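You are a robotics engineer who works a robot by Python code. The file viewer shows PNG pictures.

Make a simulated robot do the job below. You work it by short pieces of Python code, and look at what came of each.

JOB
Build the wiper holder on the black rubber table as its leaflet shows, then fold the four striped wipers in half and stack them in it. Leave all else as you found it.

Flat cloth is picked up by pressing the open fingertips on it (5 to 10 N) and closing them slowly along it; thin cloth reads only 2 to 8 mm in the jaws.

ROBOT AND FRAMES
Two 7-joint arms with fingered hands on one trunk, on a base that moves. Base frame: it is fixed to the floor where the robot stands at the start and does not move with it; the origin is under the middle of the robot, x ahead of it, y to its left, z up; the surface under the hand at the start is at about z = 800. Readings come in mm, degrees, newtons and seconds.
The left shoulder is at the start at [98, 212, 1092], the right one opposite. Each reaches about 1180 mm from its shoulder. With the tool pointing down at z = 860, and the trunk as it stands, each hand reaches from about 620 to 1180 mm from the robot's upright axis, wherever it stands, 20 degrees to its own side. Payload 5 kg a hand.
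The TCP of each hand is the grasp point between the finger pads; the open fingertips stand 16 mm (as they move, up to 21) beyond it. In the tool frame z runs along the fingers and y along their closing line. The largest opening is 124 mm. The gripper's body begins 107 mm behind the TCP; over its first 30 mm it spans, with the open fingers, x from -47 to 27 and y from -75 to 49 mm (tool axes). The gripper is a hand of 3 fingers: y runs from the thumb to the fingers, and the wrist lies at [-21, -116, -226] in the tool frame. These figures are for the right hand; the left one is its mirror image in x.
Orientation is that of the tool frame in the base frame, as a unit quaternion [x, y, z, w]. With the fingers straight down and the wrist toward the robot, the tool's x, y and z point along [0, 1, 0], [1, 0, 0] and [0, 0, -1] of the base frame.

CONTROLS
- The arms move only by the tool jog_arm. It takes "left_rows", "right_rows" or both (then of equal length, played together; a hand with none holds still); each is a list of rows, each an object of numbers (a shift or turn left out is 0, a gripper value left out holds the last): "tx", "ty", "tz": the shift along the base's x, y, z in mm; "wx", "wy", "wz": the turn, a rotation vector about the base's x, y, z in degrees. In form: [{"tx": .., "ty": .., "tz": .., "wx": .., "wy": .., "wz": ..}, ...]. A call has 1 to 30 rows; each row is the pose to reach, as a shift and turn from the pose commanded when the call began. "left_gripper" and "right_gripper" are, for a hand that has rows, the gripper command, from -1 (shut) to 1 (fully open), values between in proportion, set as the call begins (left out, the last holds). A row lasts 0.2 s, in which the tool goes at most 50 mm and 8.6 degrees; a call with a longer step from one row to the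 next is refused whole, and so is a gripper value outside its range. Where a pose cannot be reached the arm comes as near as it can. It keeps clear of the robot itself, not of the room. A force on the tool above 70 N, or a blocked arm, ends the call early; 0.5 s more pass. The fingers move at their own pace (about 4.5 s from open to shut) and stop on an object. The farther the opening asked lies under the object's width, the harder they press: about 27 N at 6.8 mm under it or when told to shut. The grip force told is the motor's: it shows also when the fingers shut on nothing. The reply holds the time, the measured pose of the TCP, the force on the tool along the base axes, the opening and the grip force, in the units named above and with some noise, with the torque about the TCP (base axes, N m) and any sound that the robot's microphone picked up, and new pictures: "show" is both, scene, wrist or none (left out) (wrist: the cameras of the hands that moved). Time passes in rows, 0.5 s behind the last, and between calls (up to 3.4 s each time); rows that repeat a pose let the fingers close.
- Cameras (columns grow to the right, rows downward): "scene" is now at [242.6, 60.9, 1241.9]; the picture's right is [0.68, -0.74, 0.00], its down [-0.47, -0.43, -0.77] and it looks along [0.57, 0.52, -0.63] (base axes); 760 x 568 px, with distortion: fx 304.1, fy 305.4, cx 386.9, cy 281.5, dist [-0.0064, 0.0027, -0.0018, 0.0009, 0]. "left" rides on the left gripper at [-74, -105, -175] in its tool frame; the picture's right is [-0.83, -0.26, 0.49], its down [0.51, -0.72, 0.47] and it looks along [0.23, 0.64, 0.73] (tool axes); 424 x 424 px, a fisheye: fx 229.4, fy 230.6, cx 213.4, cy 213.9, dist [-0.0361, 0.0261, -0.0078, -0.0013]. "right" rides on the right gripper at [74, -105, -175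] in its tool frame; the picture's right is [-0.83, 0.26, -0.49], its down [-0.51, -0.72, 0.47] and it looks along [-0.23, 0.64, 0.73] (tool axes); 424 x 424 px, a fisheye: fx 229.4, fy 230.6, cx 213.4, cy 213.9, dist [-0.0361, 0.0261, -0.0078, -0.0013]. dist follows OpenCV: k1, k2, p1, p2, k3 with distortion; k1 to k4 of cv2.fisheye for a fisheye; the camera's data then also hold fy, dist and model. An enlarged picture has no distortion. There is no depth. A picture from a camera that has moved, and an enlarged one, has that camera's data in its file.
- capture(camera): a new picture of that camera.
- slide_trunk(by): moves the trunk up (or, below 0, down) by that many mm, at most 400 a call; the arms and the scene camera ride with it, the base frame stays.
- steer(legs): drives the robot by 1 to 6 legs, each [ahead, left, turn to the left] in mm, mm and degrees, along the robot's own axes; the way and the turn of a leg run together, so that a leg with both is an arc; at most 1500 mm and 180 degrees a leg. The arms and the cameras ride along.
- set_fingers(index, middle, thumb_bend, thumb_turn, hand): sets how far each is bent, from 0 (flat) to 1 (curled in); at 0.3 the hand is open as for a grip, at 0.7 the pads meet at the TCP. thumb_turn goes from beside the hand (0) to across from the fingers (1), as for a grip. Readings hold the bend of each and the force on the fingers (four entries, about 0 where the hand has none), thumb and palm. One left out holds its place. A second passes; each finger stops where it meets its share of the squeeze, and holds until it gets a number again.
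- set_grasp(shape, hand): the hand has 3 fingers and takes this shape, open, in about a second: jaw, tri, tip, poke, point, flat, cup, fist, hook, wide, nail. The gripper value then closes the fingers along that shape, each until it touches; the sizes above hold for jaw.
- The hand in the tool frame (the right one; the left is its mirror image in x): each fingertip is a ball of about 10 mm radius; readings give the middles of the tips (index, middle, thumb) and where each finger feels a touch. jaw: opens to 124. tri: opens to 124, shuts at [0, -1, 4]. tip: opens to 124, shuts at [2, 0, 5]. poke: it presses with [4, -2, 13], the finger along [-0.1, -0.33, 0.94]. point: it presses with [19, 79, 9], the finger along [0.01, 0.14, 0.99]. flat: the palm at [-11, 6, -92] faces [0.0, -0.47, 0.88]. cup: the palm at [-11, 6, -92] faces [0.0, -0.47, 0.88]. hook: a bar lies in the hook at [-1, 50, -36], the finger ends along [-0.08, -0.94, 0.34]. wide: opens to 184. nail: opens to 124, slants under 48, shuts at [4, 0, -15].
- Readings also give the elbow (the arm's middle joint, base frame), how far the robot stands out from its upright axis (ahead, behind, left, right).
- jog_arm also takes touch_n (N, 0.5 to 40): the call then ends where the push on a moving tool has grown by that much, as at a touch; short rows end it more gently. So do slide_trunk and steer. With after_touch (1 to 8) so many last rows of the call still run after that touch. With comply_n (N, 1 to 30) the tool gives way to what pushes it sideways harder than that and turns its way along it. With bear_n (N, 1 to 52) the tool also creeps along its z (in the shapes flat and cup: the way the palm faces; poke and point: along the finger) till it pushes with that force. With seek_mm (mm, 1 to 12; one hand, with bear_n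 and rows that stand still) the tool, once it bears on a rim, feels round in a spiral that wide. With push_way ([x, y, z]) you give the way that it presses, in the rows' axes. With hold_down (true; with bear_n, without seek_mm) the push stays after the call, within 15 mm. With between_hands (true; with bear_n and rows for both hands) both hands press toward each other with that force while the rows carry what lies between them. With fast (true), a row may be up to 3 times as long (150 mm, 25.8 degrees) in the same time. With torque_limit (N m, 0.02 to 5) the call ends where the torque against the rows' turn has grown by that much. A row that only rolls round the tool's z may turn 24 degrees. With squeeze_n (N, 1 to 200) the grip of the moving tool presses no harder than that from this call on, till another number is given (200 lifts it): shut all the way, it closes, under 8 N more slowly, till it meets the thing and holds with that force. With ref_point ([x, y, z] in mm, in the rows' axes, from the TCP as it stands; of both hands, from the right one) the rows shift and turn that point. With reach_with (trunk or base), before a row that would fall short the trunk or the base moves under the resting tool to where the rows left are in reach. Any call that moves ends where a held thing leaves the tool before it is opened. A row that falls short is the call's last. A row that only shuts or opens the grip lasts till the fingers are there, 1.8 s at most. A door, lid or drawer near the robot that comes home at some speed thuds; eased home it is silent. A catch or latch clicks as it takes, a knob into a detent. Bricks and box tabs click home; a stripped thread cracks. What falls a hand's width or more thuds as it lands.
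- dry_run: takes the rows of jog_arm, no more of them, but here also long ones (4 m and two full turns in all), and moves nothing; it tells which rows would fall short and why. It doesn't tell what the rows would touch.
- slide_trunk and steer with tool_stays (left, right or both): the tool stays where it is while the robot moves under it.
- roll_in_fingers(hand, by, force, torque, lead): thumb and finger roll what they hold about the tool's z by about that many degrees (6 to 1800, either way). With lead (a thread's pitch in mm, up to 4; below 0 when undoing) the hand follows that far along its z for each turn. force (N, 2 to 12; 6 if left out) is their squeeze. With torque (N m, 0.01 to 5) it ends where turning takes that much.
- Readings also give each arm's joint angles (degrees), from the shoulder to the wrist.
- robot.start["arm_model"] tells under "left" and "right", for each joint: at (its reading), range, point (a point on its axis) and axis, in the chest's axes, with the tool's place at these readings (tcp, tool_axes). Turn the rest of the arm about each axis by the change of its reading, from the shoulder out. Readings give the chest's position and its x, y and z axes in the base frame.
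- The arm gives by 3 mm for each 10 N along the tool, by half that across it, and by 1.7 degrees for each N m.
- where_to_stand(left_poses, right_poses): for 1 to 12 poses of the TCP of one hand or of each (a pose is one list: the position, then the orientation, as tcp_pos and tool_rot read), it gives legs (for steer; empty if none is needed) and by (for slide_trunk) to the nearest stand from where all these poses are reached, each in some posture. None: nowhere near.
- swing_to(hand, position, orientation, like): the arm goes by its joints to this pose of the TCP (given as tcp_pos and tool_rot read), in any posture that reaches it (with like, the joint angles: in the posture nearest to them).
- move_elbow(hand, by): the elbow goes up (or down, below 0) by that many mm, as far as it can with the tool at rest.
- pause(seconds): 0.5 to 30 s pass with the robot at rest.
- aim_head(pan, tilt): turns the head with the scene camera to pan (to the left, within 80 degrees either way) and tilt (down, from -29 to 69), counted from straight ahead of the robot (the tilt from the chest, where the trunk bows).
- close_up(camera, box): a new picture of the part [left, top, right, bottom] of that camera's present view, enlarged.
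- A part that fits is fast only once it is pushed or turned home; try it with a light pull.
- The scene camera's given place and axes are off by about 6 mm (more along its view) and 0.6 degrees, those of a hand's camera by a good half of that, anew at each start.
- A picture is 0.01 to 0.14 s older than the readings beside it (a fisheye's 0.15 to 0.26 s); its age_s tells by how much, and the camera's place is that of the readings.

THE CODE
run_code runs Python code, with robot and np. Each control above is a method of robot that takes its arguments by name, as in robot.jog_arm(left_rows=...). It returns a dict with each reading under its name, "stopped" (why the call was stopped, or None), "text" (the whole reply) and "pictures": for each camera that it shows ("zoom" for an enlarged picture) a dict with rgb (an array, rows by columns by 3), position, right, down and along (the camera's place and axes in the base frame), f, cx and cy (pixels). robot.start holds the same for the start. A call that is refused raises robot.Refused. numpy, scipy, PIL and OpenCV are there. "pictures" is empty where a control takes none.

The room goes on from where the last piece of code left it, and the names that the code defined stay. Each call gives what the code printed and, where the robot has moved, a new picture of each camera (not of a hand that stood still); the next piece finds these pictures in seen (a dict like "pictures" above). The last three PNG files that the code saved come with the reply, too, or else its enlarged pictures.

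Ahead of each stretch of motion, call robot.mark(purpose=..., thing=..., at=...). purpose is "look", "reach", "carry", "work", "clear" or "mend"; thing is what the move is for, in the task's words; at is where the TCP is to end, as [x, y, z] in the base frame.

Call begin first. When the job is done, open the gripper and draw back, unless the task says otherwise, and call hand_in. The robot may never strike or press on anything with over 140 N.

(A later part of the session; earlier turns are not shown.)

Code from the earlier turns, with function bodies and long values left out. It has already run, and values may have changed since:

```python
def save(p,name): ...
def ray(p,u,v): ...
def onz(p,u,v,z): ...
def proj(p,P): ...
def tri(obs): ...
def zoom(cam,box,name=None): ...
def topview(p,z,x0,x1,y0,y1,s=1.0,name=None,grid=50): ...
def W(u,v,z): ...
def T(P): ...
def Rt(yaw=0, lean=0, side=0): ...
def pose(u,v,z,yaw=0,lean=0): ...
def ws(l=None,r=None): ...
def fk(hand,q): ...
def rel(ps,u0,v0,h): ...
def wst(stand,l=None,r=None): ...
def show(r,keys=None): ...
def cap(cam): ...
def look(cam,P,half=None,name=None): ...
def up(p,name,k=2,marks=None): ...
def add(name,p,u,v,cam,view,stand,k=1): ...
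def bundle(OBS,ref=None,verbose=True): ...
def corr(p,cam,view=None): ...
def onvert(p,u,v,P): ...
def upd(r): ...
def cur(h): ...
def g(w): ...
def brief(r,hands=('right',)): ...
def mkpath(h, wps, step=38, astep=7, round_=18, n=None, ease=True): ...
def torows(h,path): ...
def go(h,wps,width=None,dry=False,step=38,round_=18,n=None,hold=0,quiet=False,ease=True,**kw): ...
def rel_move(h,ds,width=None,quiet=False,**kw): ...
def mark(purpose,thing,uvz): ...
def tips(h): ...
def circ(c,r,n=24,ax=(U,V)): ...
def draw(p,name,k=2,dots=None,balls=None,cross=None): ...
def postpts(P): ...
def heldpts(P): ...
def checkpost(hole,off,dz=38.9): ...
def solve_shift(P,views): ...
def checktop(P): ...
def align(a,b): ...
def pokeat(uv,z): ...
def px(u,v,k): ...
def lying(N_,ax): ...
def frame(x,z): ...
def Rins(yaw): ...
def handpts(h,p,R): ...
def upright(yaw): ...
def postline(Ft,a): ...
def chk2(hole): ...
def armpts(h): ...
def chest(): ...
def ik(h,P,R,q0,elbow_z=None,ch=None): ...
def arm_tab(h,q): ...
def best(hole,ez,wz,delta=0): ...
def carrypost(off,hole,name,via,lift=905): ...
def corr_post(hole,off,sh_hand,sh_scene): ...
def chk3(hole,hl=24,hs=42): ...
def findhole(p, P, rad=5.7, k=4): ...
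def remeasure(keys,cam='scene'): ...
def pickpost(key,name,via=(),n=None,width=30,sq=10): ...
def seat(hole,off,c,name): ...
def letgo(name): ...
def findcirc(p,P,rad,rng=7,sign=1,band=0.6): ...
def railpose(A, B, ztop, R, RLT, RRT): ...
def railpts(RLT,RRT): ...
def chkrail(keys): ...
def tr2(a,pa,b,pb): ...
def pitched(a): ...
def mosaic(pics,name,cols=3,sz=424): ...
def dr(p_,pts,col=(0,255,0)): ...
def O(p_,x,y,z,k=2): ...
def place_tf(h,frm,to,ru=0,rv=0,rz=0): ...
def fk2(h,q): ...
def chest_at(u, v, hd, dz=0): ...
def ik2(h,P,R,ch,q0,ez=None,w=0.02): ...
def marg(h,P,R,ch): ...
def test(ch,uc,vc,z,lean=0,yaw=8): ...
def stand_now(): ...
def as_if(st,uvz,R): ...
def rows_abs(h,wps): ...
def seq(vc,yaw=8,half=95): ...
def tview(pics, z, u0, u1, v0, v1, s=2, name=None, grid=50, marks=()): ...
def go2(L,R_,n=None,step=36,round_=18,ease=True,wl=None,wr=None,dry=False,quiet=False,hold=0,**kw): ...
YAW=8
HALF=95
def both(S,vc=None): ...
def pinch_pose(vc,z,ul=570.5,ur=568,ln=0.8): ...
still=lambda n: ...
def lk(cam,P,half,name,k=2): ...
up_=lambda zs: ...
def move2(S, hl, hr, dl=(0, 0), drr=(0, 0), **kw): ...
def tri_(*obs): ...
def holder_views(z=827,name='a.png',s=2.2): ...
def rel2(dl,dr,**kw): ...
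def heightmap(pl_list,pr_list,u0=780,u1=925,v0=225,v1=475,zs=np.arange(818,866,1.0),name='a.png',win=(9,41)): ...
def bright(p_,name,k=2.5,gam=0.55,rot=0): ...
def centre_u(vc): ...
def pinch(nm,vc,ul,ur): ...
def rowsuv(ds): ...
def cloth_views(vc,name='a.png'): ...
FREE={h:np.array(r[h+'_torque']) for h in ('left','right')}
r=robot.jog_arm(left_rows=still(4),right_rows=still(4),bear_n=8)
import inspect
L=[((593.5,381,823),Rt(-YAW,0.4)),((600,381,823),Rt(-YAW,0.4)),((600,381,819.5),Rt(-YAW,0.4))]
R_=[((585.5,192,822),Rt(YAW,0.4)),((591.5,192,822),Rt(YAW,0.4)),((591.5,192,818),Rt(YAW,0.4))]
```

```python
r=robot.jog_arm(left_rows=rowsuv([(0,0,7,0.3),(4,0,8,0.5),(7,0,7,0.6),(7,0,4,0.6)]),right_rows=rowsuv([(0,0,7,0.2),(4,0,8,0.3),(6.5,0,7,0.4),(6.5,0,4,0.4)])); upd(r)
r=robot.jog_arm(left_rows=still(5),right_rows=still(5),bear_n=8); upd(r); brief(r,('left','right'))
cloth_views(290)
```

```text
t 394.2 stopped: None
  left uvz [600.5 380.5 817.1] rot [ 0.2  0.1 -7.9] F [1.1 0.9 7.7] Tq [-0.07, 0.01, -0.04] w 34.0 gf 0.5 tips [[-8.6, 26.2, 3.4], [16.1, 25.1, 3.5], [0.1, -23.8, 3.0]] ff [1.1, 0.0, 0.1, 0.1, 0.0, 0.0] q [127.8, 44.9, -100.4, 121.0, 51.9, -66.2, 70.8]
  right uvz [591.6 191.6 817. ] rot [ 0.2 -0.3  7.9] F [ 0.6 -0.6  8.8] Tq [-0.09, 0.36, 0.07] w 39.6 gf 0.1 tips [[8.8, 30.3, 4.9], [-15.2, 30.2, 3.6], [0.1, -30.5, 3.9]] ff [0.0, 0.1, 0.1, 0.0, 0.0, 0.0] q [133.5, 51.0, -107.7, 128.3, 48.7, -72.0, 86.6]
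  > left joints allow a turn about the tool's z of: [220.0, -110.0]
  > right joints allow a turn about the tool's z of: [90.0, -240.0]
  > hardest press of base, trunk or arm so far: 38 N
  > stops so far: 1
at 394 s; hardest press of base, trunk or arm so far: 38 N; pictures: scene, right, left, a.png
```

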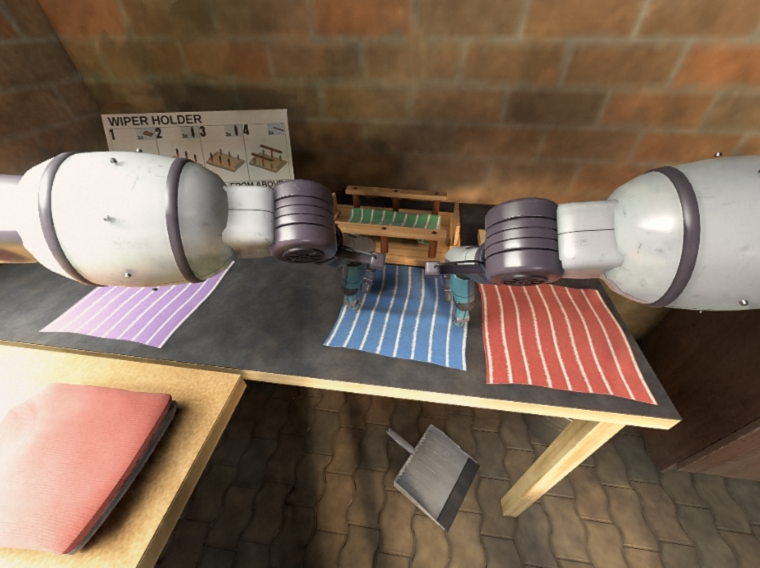

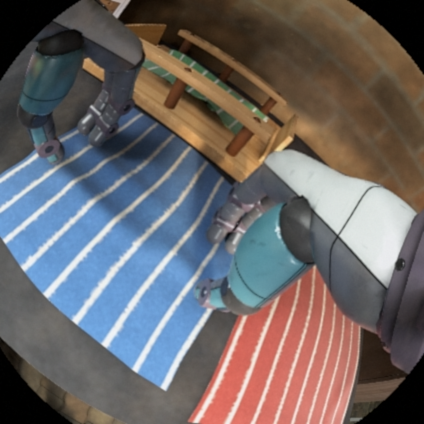

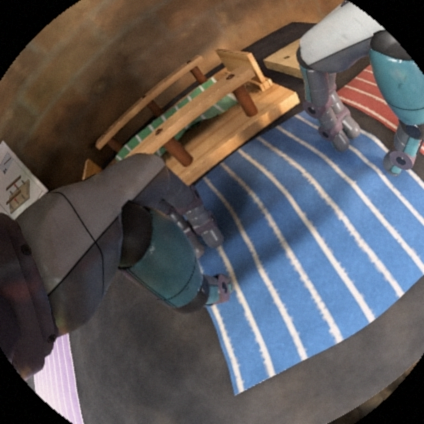

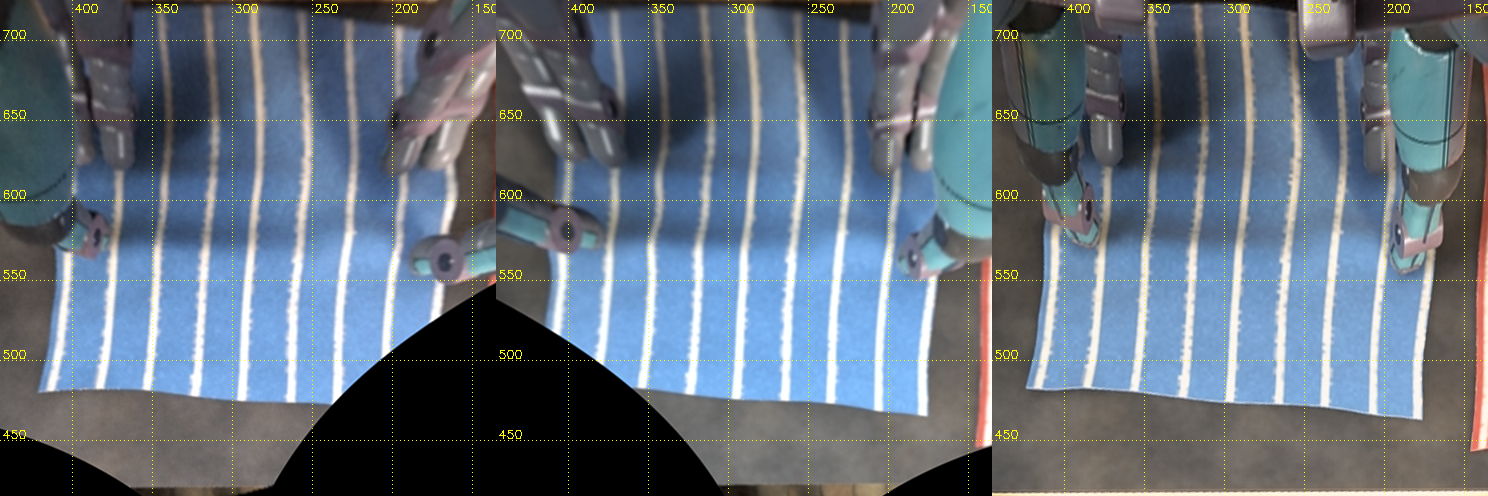

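```python
mark('work','blue wiper',(600,381,817))
r=robot.jog_arm(left_rows=rowsuv([(0,0,0,-0.1)]*13),right_rows=rowsuv([(0,0,0,0.3)]*13),left_gripper=-1,right_gripper=-1,bear_n=8,squeeze_n=20); upd(r); brief(r,('left','right'))
cloth_views(290)
```

```text
t 397.4 stopped: None
  left uvz [600.7 380.4 816.6] rot [ 0.1 -0.2 -7.9] F [ 2.  -1.2  8.5] Tq [-0.13, -0.12, 0.02] w 8.2 gf 20.2 tips [[-7.6, 12.4, 4.1], [15.2, 9.7, 2.2], [-2.0, -6.3, 1.1]] ff [2.7, 0.0, 0.0, 0.1, 0.0, 0.0] q [127.4, 45.1, -100.3, 121.2, 51.2, -66.1, 71.1]
  right uvz [592.2 192.4 815.5] rot [ 0.3 -0.   7.9] F [0.  0.7 6. ] Tq [-0.02, 0.17, 0.06] w 0.0 gf 20.3 tips [[10.3, 0.6, 3.9], [-16.0, -3.6, 1.8], [-1.2, -11.5, 1.1]] ff [0.0, 0.0, 0.0, 0.0, 0.0, 0.0] q [133.3, 51.0, -107.6, 128.1, 48.9, -71.8, 86.5]
  > left joints allow a turn about the tool's z of: [220.0, -110.0]
  > right joints allow a turn about the tool's z of: [90.0, -240.0]
  > hardest press of base, trunk or arm so far: 38 N
  > stops so far: 1
at 398 s; hardest press of base, trunk or arm so far: 38 N; pictures: scene, right, left, a.png
```

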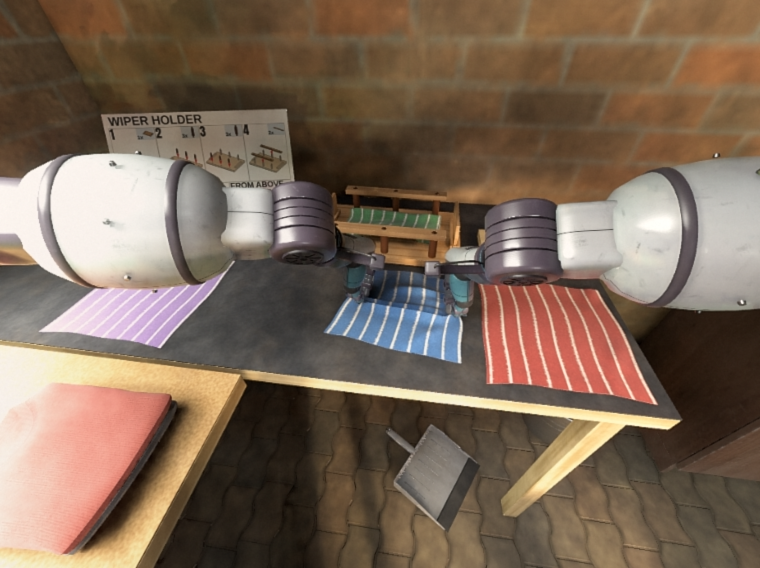

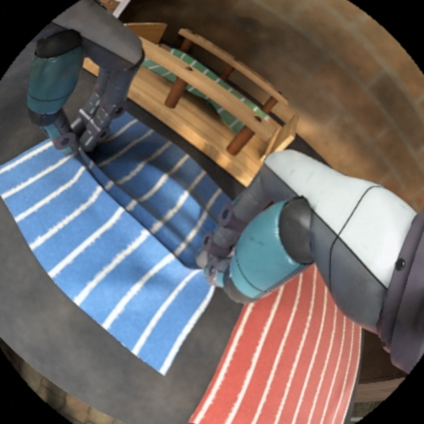

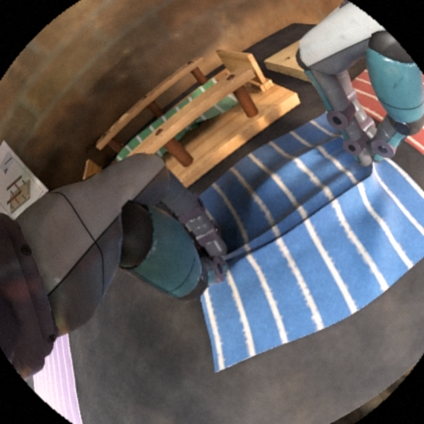

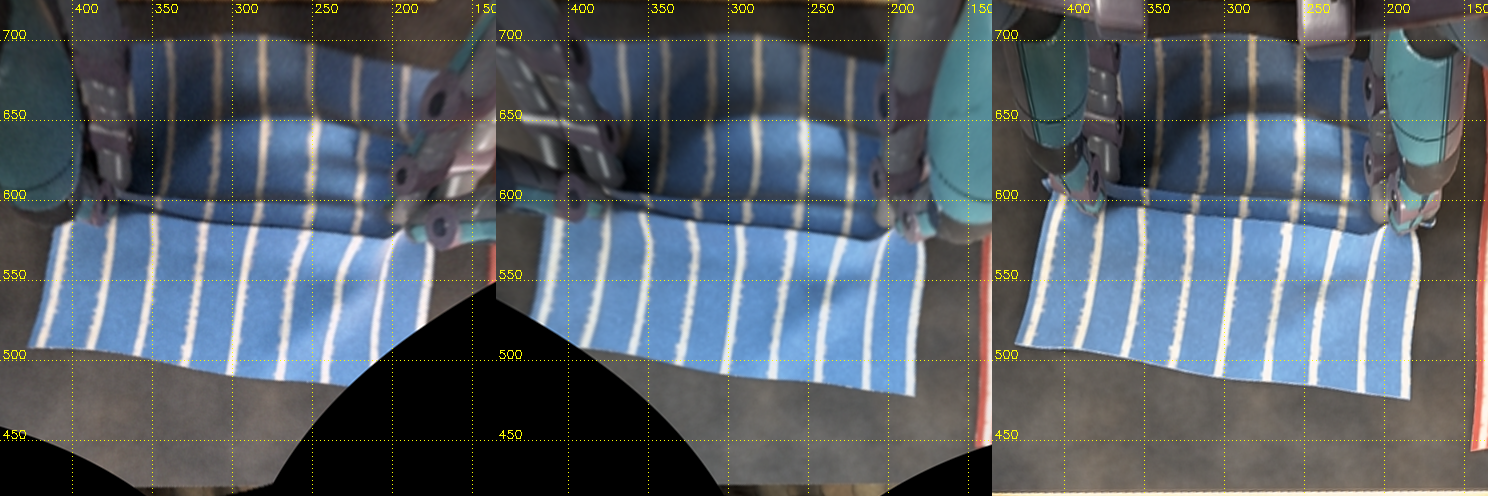

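```python
mark('carry','blue wiper',(600,381,853))
r=rel2([(0,0,4),(0,-0.5,12),(0,-1,23),(0,-1,33),(0,-1,37)],[(0,0,4),(1,0.5,12),(3,1,23),(5,1,33),(6,1,38)]); brief(r,('left','right'))
cloth_views(290)
```

```text
t 399.1 stopped: stopped in row 4 (right hand): the held thing left the tool; the commanded pose is now the measured one
  left uvz [600.1 380.2 840. ] rot [ 0.2  0.1 -8. ] F [-0.2 -0.1 -0.1] Tq [-0.01, -0.04, 0.01] w 6.6 gf 19.9 tips [[-7.8, 12.2, 4.2], [15.2, 7.9, 2.8], [-2.6, -5.8, 0.6]] ff [0.1, 0.0, 0.0, 0.0, 0.0, 0.0] q [128.9, 45.2, -98.7, 121.5, 54.2, -67.7, 69.7]
  right uvz [596.6 191.9 840.7] rot [ 0.2 -0.   7.9] F [ 0.3 -0.3 -0.2] Tq [0.01, 0.02, 0.05] w 0.0 gf 11.8 tips [[8.6, -1.7, 3.3], [-16.1, 0.9, 2.9], [-2.7, -6.6, 0.5]] ff [0.0, 0.1, 0.0, 0.0, 0.0, 0.1] q [134.9, 51.3, -105.7, 128.0, 52.0, -73.0, 84.6]
  > left joints allow a turn about the tool's z of: [220.0, -110.0]
  > right joints allow a turn about the tool's z of: [90.0, -240.0]
  > hardest press of base, trunk or arm so far: 38 N
  > stops so far: 1
  > stopped in row 4 (right hand): the held thing left the tool; the commanded pose is now the measured one
at 399 s; hardest press of base, trunk or arm so far: 38 N; pictures: scene, right, left, a.png
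```

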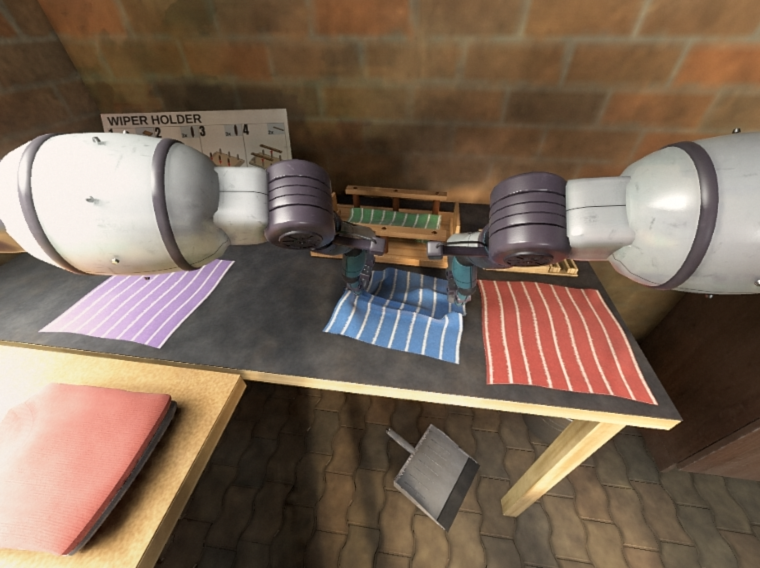

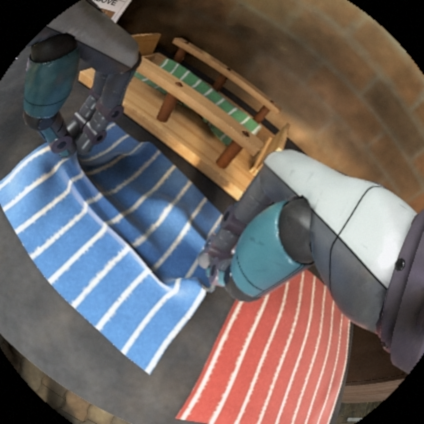

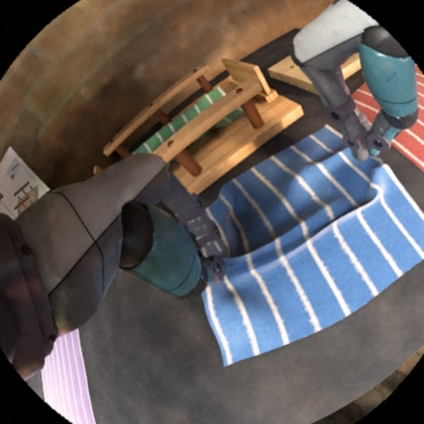

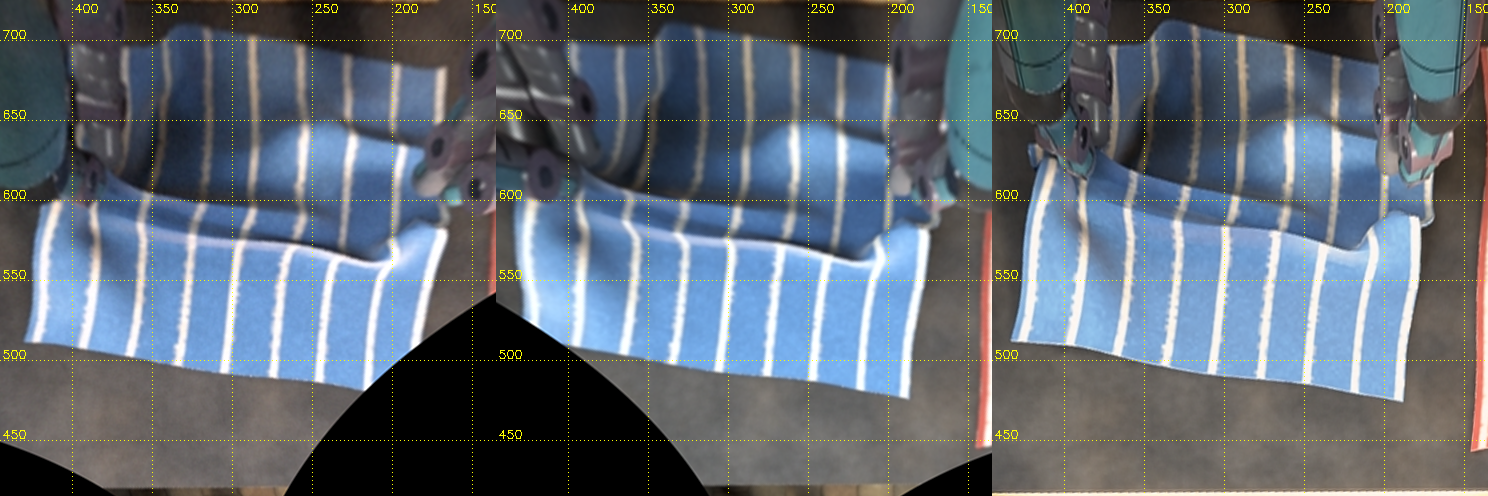

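```python
p1=lk('left',(590,200,812),60,'a.png',1)
p2=lk('right',(590,200,812),60,'b.png',1)
p3=lk('scene',(590,200,812),60,'c.png',1)
print(p1['rgb'].shape)
```

```text
(424, 424, 3)
at 399 s; hardest press of base, trunk or arm so far: 38 N; pictures: a.png, b.png, c.png
```

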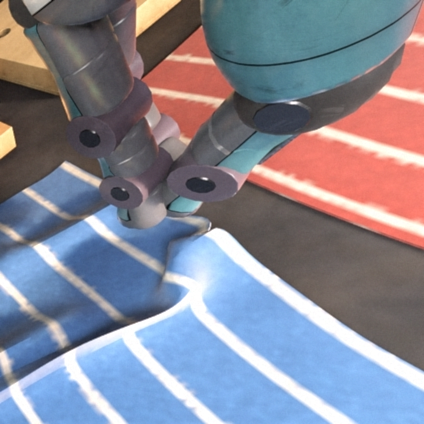

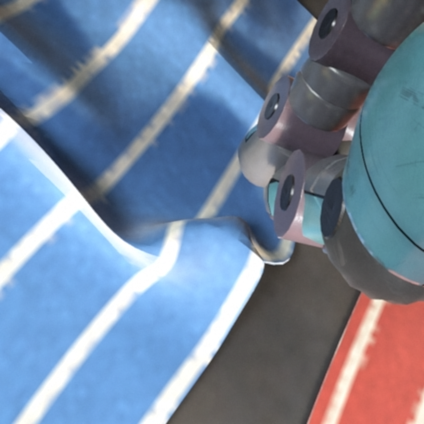

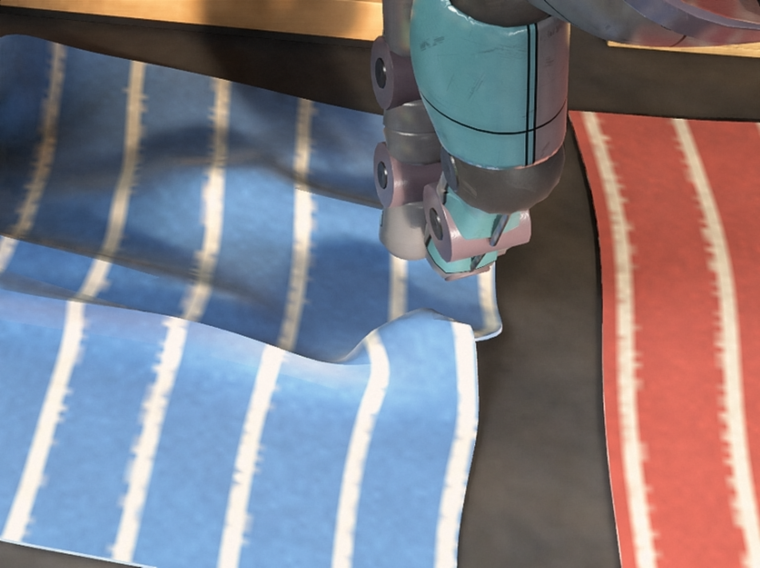

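```python
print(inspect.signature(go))
mark('mend','blue wiper',(590,196,817))
p,R=cur('right')
r=robot.jog_arm(right_rows=rowsuv([(-1,0.5,0,0),(-2,1,0,0),(-3,2,0,0),(-4,3,0,0),(-5,3.5,-1,0),(-6,4,-2,0),(-6.5,4,-5,0),(-6.5,4,-10,0),(-6.5,4,-15,0),(-6.5,4,-19,0)]),right_gripper=g(50)); upd(r)
r=robot.jog_arm(right_rows=still(5),bear_n=8); upd(r); brief(r,('left','right'))
cloth_views(290)
p2=lk('left',(590,200,812),60,'b.png',1)
```

```text
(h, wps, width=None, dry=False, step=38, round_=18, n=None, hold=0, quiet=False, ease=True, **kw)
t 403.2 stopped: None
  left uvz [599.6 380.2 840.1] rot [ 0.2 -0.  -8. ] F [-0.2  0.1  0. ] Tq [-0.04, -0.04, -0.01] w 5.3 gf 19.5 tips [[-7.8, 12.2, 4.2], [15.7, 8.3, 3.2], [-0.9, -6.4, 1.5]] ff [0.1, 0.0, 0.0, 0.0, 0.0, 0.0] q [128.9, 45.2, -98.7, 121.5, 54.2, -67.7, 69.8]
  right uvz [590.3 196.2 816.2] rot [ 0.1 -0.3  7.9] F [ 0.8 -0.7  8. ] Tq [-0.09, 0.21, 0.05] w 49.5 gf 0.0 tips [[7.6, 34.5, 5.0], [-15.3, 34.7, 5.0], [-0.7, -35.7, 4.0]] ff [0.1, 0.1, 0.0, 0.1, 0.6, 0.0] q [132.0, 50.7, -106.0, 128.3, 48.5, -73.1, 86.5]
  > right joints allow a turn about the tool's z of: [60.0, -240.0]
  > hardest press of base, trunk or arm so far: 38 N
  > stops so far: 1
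at 403 s; hardest press of base, trunk or arm so far: 38 N; pictures: scene, right, a.png, b.png
```

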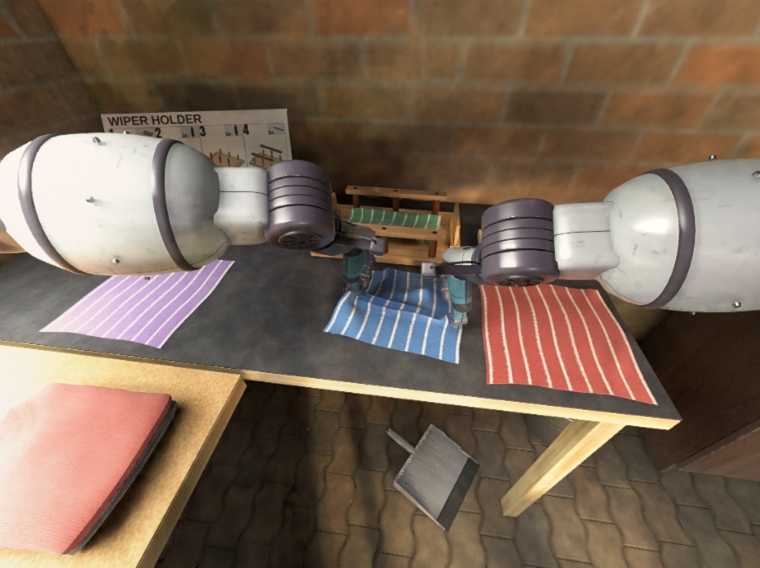

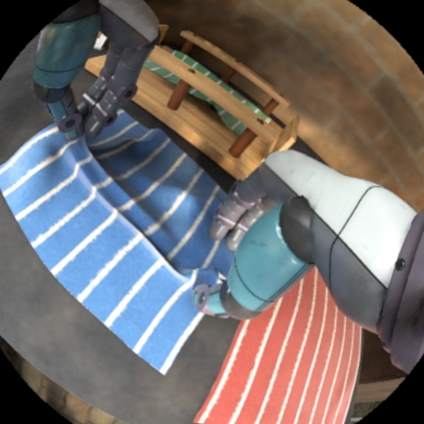

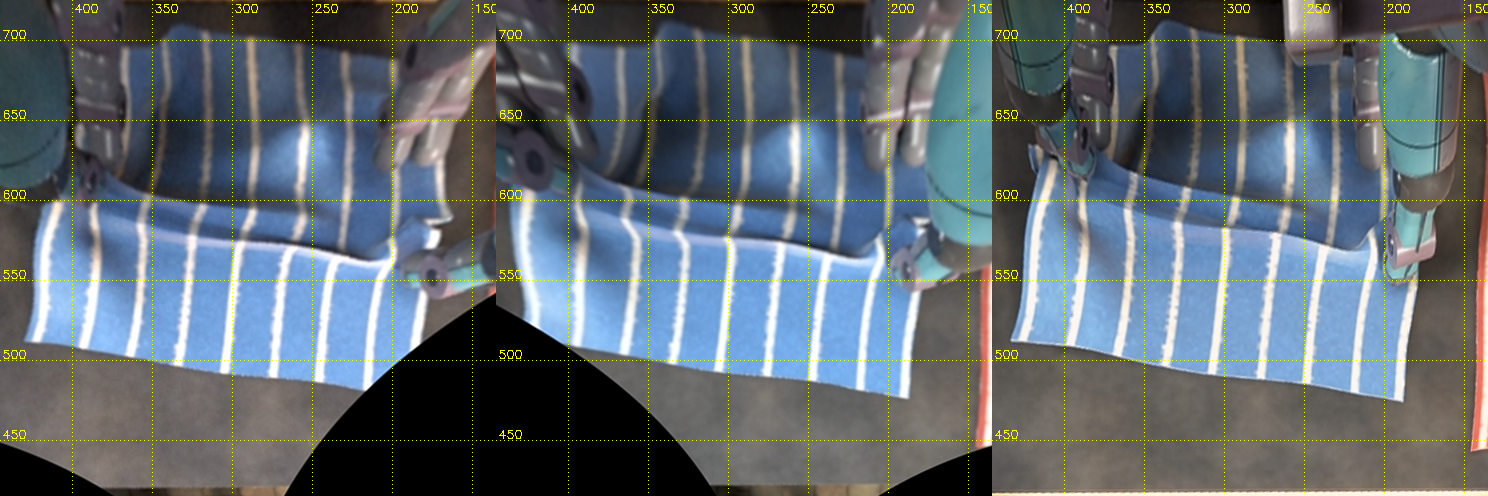

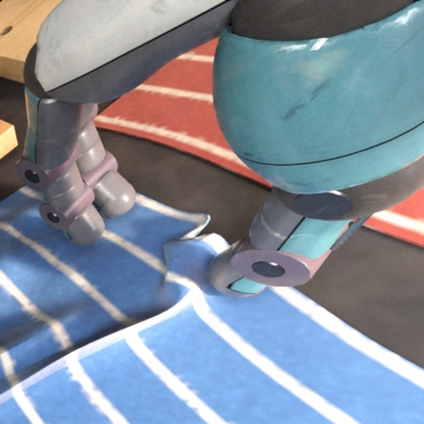

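```python
r=robot.jog_arm(right_rows=rowsuv([(0,0,0,0.1)]*15),right_gripper=-1,bear_n=8,squeeze_n=20); upd(r); brief(r,('left','right'))
cloth_views(290)
p2=lk('left',(590,200,812),60,'b.png',1)
p2=lk('right',(590,200,812),60,'c.png',1)
```

```text
t 406.7 stopped: None
  left uvz [599.3 380.6 840.1] rot [ 0.2 -0.  -8. ] F [-0.2 -0.8  0.1] Tq [-0.06, -0.02, -0.02] w 5.3 gf 19.6 tips [[-7.8, 12.2, 4.2], [15.7, 8.3, 3.2], [-0.9, -6.4, 1.5]] ff [0.0, 0.0, 0.1, 0.0, 0.0, 0.0] q [128.9, 45.2, -98.7, 121.5, 54.2, -67.7, 69.8]
  right uvz [590.1 197.8 815.3] rot [0.4 0.  7.9] F [-1.4  4.7  8.5] Tq [0.03, 0.24, -0.05] w 11.2 gf 20.3 tips [[4.6, -0.9, 3.0], [-16.3, 18.1, 2.9], [-0.7, -19.9, 3.4]] ff [0.1, 0.1, 0.0, 0.0, 4.3, 0.0] q [131.8, 50.7, -105.9, 128.1, 48.7, -72.9, 86.4]
  > right joints allow a turn about the tool's z of: [60.0, -240.0]
  > hardest press of base, trunk or arm so far: 38 N
  > stops so far: 1
at 407 s; hardest press of base, trunk or arm so far: 38 N; pictures: scene, right, a.png, b.png, c.png
```

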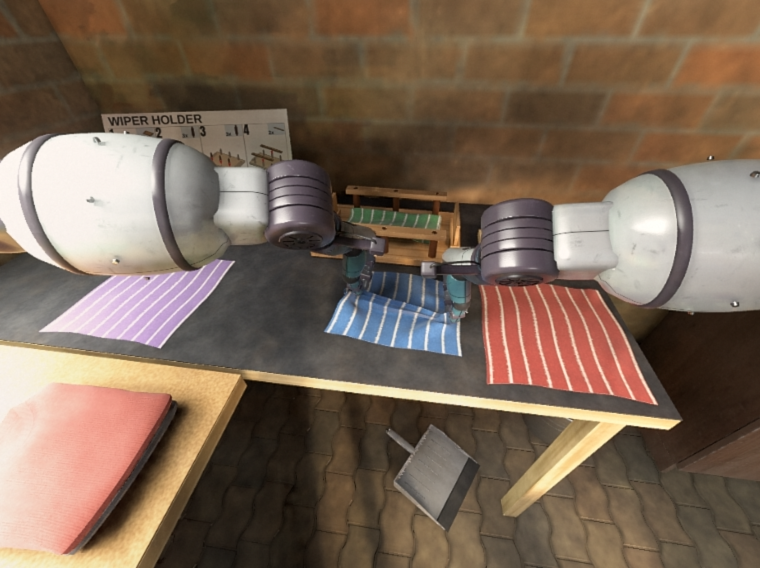

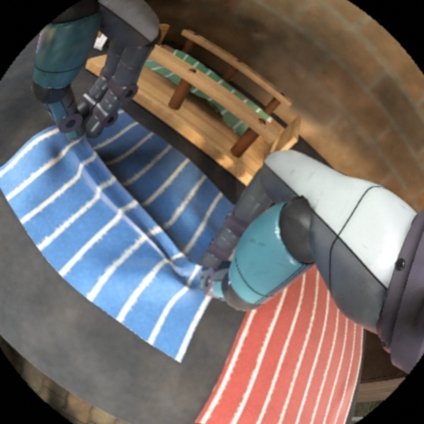

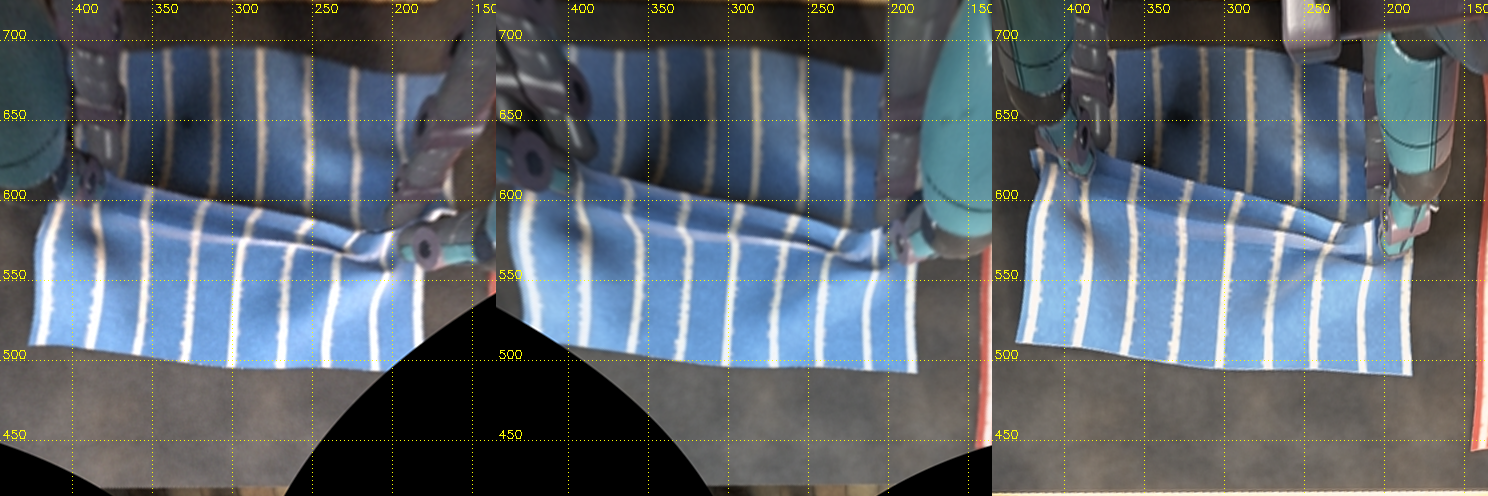

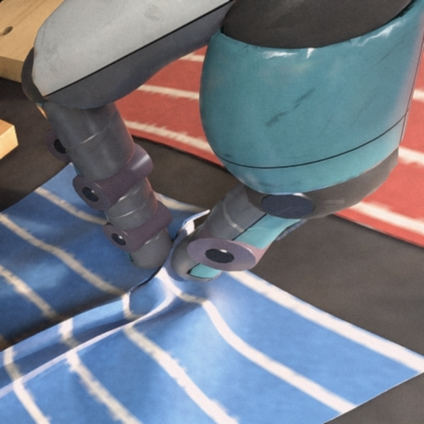

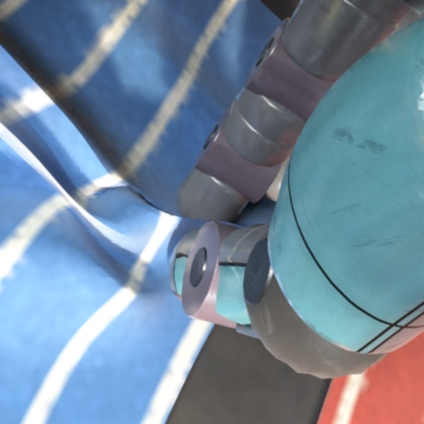

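```python
r=robot.jog_arm(right_rows=rowsuv([(0,0,2,0),(0,0,4,0),(0,0,6,0),(1,0,10,0),(3,0,16,0),(6,0,22,0),(8,0,27,0)])); upd(r); brief(r,('left','right'))
cloth_views(290)
p2=lk('left',(590,200,822),60,'b.png',1)
p2=lk('right',(590,200,822),60,'c.png',1)
```

```text
t 408.8 stopped: None
  left uvz [600.1 380.3 839.9] rot [ 0.2  0.1 -8. ] F [-0.3 -0.   0.1] Tq [-0.02, -0.04, 0.0] w 5.3 gf 19.9 tips [[-7.8, 12.2, 4.2], [15.7, 8.3, 3.2], [-0.9, -6.4, 1.5]] ff [0.1, 0.0, 0.0, 0.0, 0.1, 0.1] q [128.9, 45.2, -98.7, 121.5, 54.2, -67.7, 69.8]
  right uvz [597.9 195.8 837.8] rot [ 0.2 -0.   7.9] F [ 0.4 -0.1  0.1] Tq [0.01, 0.08, 0.05] w 5.9 gf 19.9 tips [[11.3, -0.7, 3.9], [-15.5, 14.2, 1.7], [-5.8, -9.0, 0.2]] ff [0.1, 0.0, 0.1, 0.0, 0.0, 0.0] q [133.2, 50.9, -104.2, 127.6, 51.6, -73.7, 84.3]
  > right joints allow a turn about the tool's z of: [100.0, -240.0]
  > hardest press of base, trunk or arm so far: 38 N
  > stops so far: 1
at 410 s; hardest press of base, trunk or arm so far: 38 N; pictures: scene, right, a.png, b.png, c.png
```

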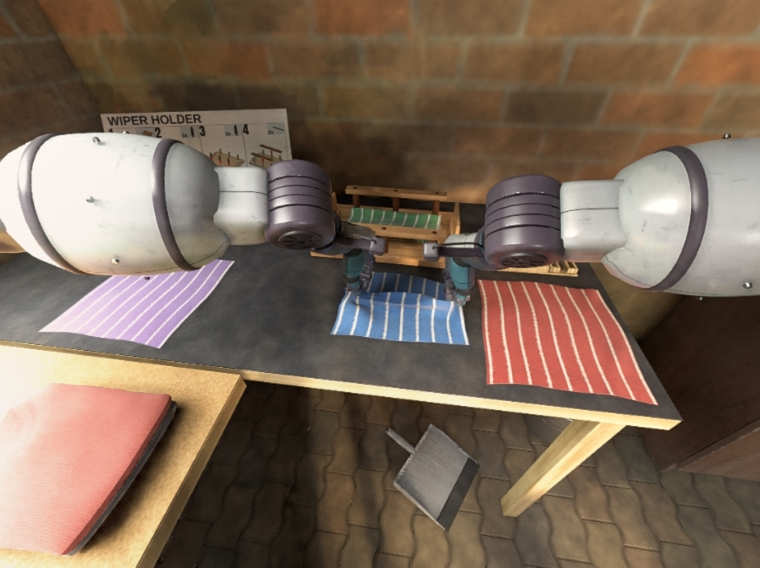

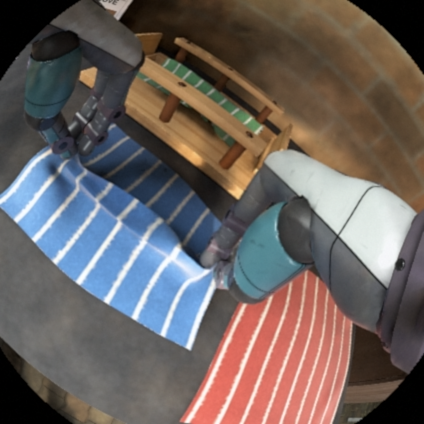

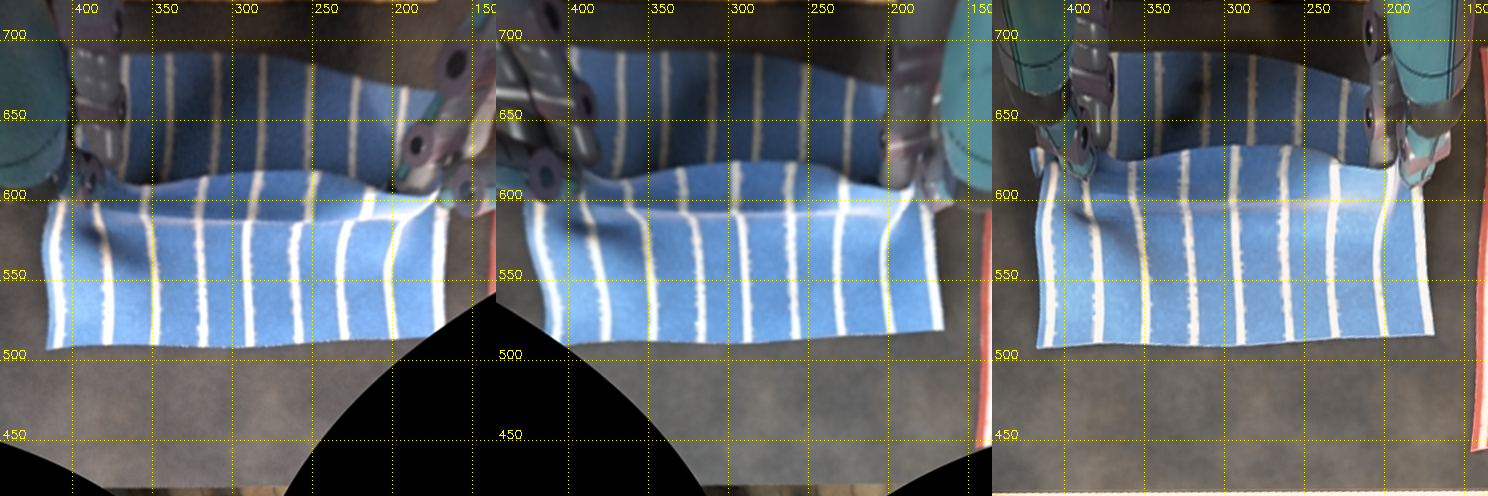

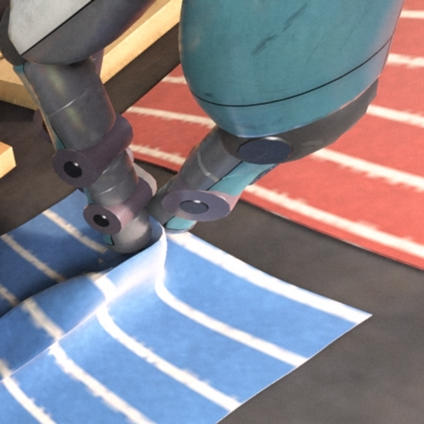

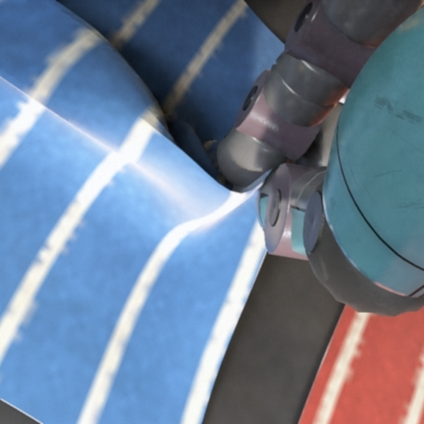

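```python
mark('carry','blue wiper',(879,438,860))
L=[((601,380.5,890),Rt(-YAW,0)),((604,386,930),Rt(-YAW,0)),((640,425,958),Rt(-YAW,0))]
R_=[((603,196,880),Rt(YAW,0)),((609,201.5,917),Rt(YAW,0)),((646,240.5,945),Rt(YAW,0))]
r=go2(L,R_,step=26,round_=14)
ps=lk('scene',(640,333,890),170,'a.png',1)
pl=corr(cap('left'),'left'); pr=corr(cap('right'),'right')
```

```text
t 411.6 stopped: None
  left uvz [640.2 424.7 958.3] rot [ 0.2 -0.  -8.1] F [-0.2 -0.1 -0.1] Tq [-0.01, -0.04, 0.01] w 5.3 gf 20.4 tips [[-7.8, 12.2, 4.2], [15.7, 8.3, 3.2], [-0.9, -6.4, 1.5]] ff [0.0, 0.1, 0.1, 0.0, 0.0, 0.0] q [137.1, 47.7, -93.6, 114.9, 68.8, -69.3, 57.0]
  right uvz [646.  241.2 945.4] rot [ 0.2 -0.   7.9] F [ 0.3 -0.3  0.2] Tq [0.03, 0.06, 0.06] w 5.3 gf 19.9 tips [[9.8, -1.0, 3.7], [-15.5, 14.2, 1.7], [-8.2, -8.3, 0.3]] ff [0.0, 0.0, 0.0, 0.0, 0.1, 0.1] q [141.0, 44.1, -99.3, 118.3, 64.5, -76.3, 78.1]
  > left joints allow a turn about the tool's z of: [210.0, -130.0]
  > right joints allow a turn about the tool's z of: [110.0, -230.0]
  > hardest press of base, trunk or arm so far: 38 N
  > stops so far: 1
elbows [ 275.  825. 1169.] [ 425. -225. 1193.]
at 413 s; hardest press of base, trunk or arm so far: 38 N; pictures: scene, right, left, a.png
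```

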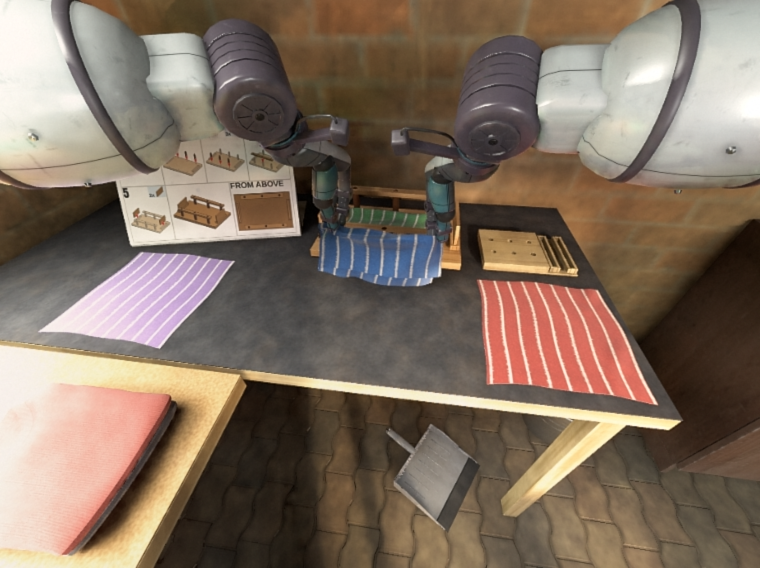

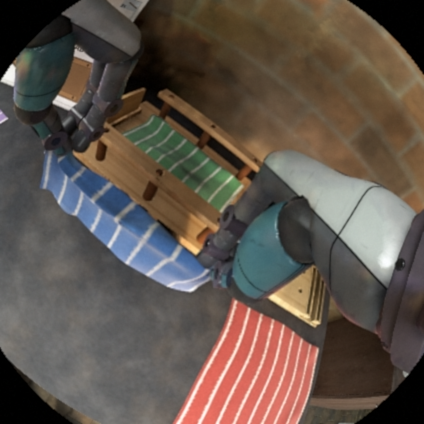

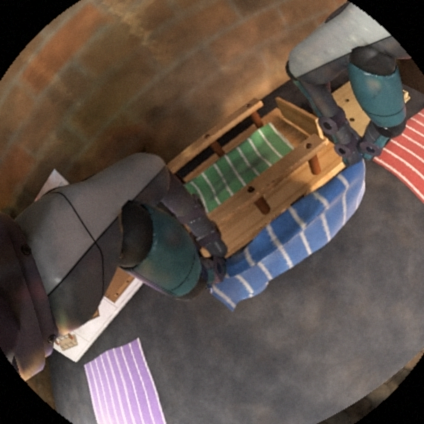

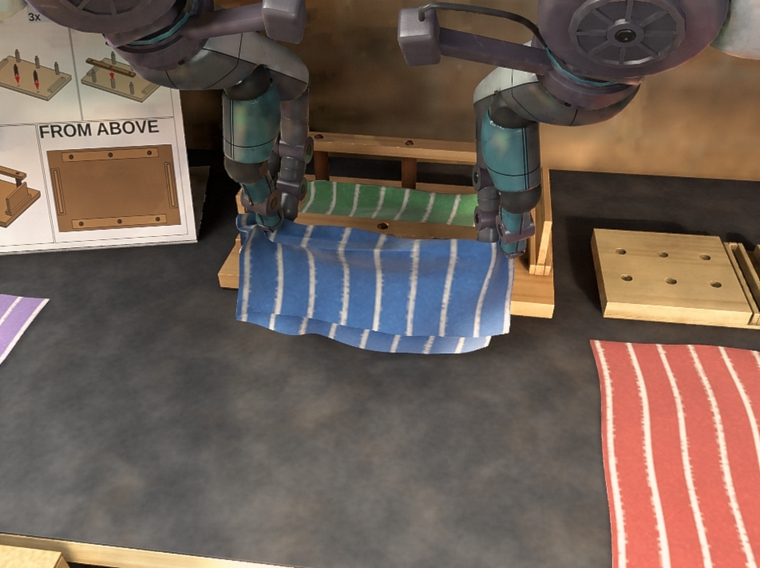

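```python
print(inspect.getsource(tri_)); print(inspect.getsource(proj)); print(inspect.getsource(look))
p2=lk('left',(640,333,890),150,'b.png',2)
p3=lk('right',(640,333,890),150,'c.png',2)
def ray(p,x,y):
    d=np.array(p['along'])+np.array(p['right'])*(x-p['cx'])/p['f']+np.array(p['down'])*(y-p['cy'])/p['f']
    return np.array(p['position'],float),d/np.linalg.norm(d)
def onu(p,x,y,u):
    o,d=ray(p,x,y); t=(u-T(o,)[0] )
    return o,d
o,d=ray(ps,236,318)
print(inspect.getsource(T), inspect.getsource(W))
```

```text
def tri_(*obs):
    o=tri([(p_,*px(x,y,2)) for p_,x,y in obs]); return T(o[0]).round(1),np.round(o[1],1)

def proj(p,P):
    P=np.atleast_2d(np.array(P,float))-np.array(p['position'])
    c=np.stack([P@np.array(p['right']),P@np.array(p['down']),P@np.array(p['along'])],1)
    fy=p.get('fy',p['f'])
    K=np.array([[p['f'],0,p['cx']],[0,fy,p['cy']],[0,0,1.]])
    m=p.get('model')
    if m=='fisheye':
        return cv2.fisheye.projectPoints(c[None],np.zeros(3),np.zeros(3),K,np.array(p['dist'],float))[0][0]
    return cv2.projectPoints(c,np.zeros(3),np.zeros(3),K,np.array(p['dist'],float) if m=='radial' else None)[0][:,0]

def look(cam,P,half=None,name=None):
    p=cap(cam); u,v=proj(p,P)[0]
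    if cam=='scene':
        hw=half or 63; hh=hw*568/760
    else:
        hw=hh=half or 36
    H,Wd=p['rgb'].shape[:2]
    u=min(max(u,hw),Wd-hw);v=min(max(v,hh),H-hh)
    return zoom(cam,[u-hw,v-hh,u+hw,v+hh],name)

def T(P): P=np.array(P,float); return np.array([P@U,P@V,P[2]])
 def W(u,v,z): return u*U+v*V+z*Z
at 413 s; hardest press of base, trunk or arm so far: 38 N; pictures: b.png, c.png
```

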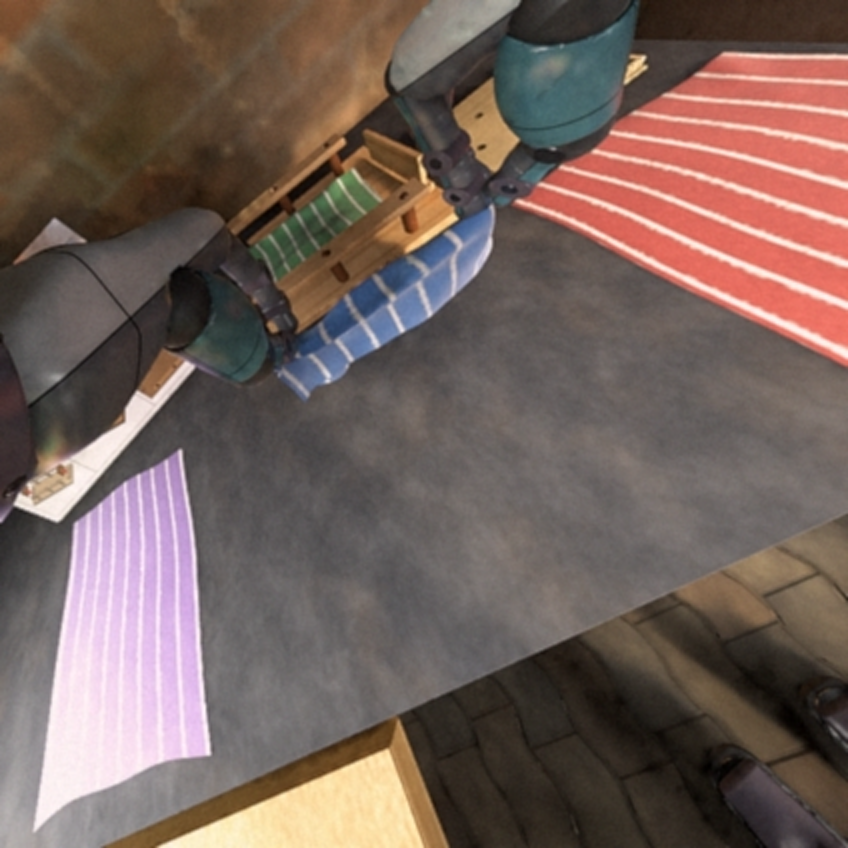

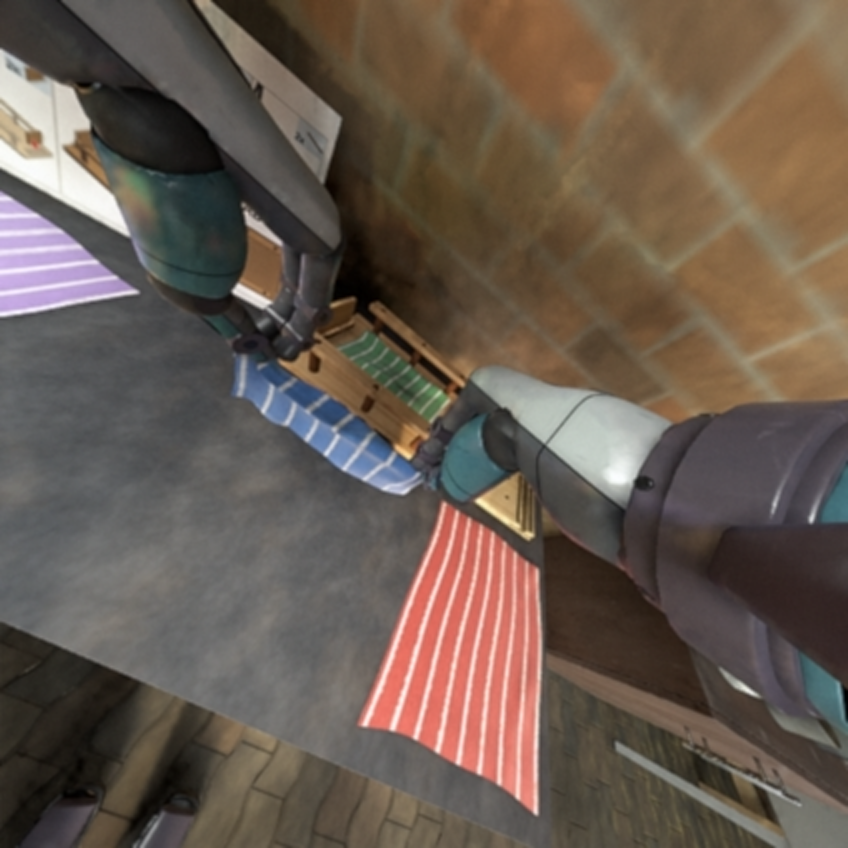

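```python
def onu(p,x,y,u):
    o,d=ray(p,x,y); o=T(o); d=T(d); t=(u-o[0])/d[0]; return (o+t*d).round(1)
print(T(ps['position']))
for nm,(x,y) in dict(nearL=(236,318),nearM=(380,333),nearR=(509,333),farL=(240,333),farM=(400,352),farR=(489,346),topM=(380,236),topL=(240,218)).items():
    print(nm,[onu(ps,x,y,u) for u in (630,645)])
pz=lk('scene',(640,333,900),85,'a.png',1)
```

```text
[ 173.3  268.1 1240.4]
nearL [array([630. , 470.2, 849. ]), array([645. , 476.8, 836.2])]
nearM [array([630. , 337.5, 845.7]), array([645. , 339.7, 832.8])]
nearR [array([630. , 224.3, 858.2]), array([645. , 222.8, 845.7])]
farL [array([630. , 469.1, 831.1]), array([645. , 475.7, 817.7])]
farM [array([630. , 319.2, 824.9]), array([645. , 320.9, 811.2])]
farR [array([630. , 239.9, 841.4]), array([645. , 239. , 828.3])]
topM [array([630. , 336.4, 947.5]), array([645. , 338.6, 937.9])]
topL [array([630. , 450.3, 955.2]), array([645. , 456.3, 945.8])]
at 413 s; hardest press of base, trunk or arm so far: 38 N; pictures: a.png
```

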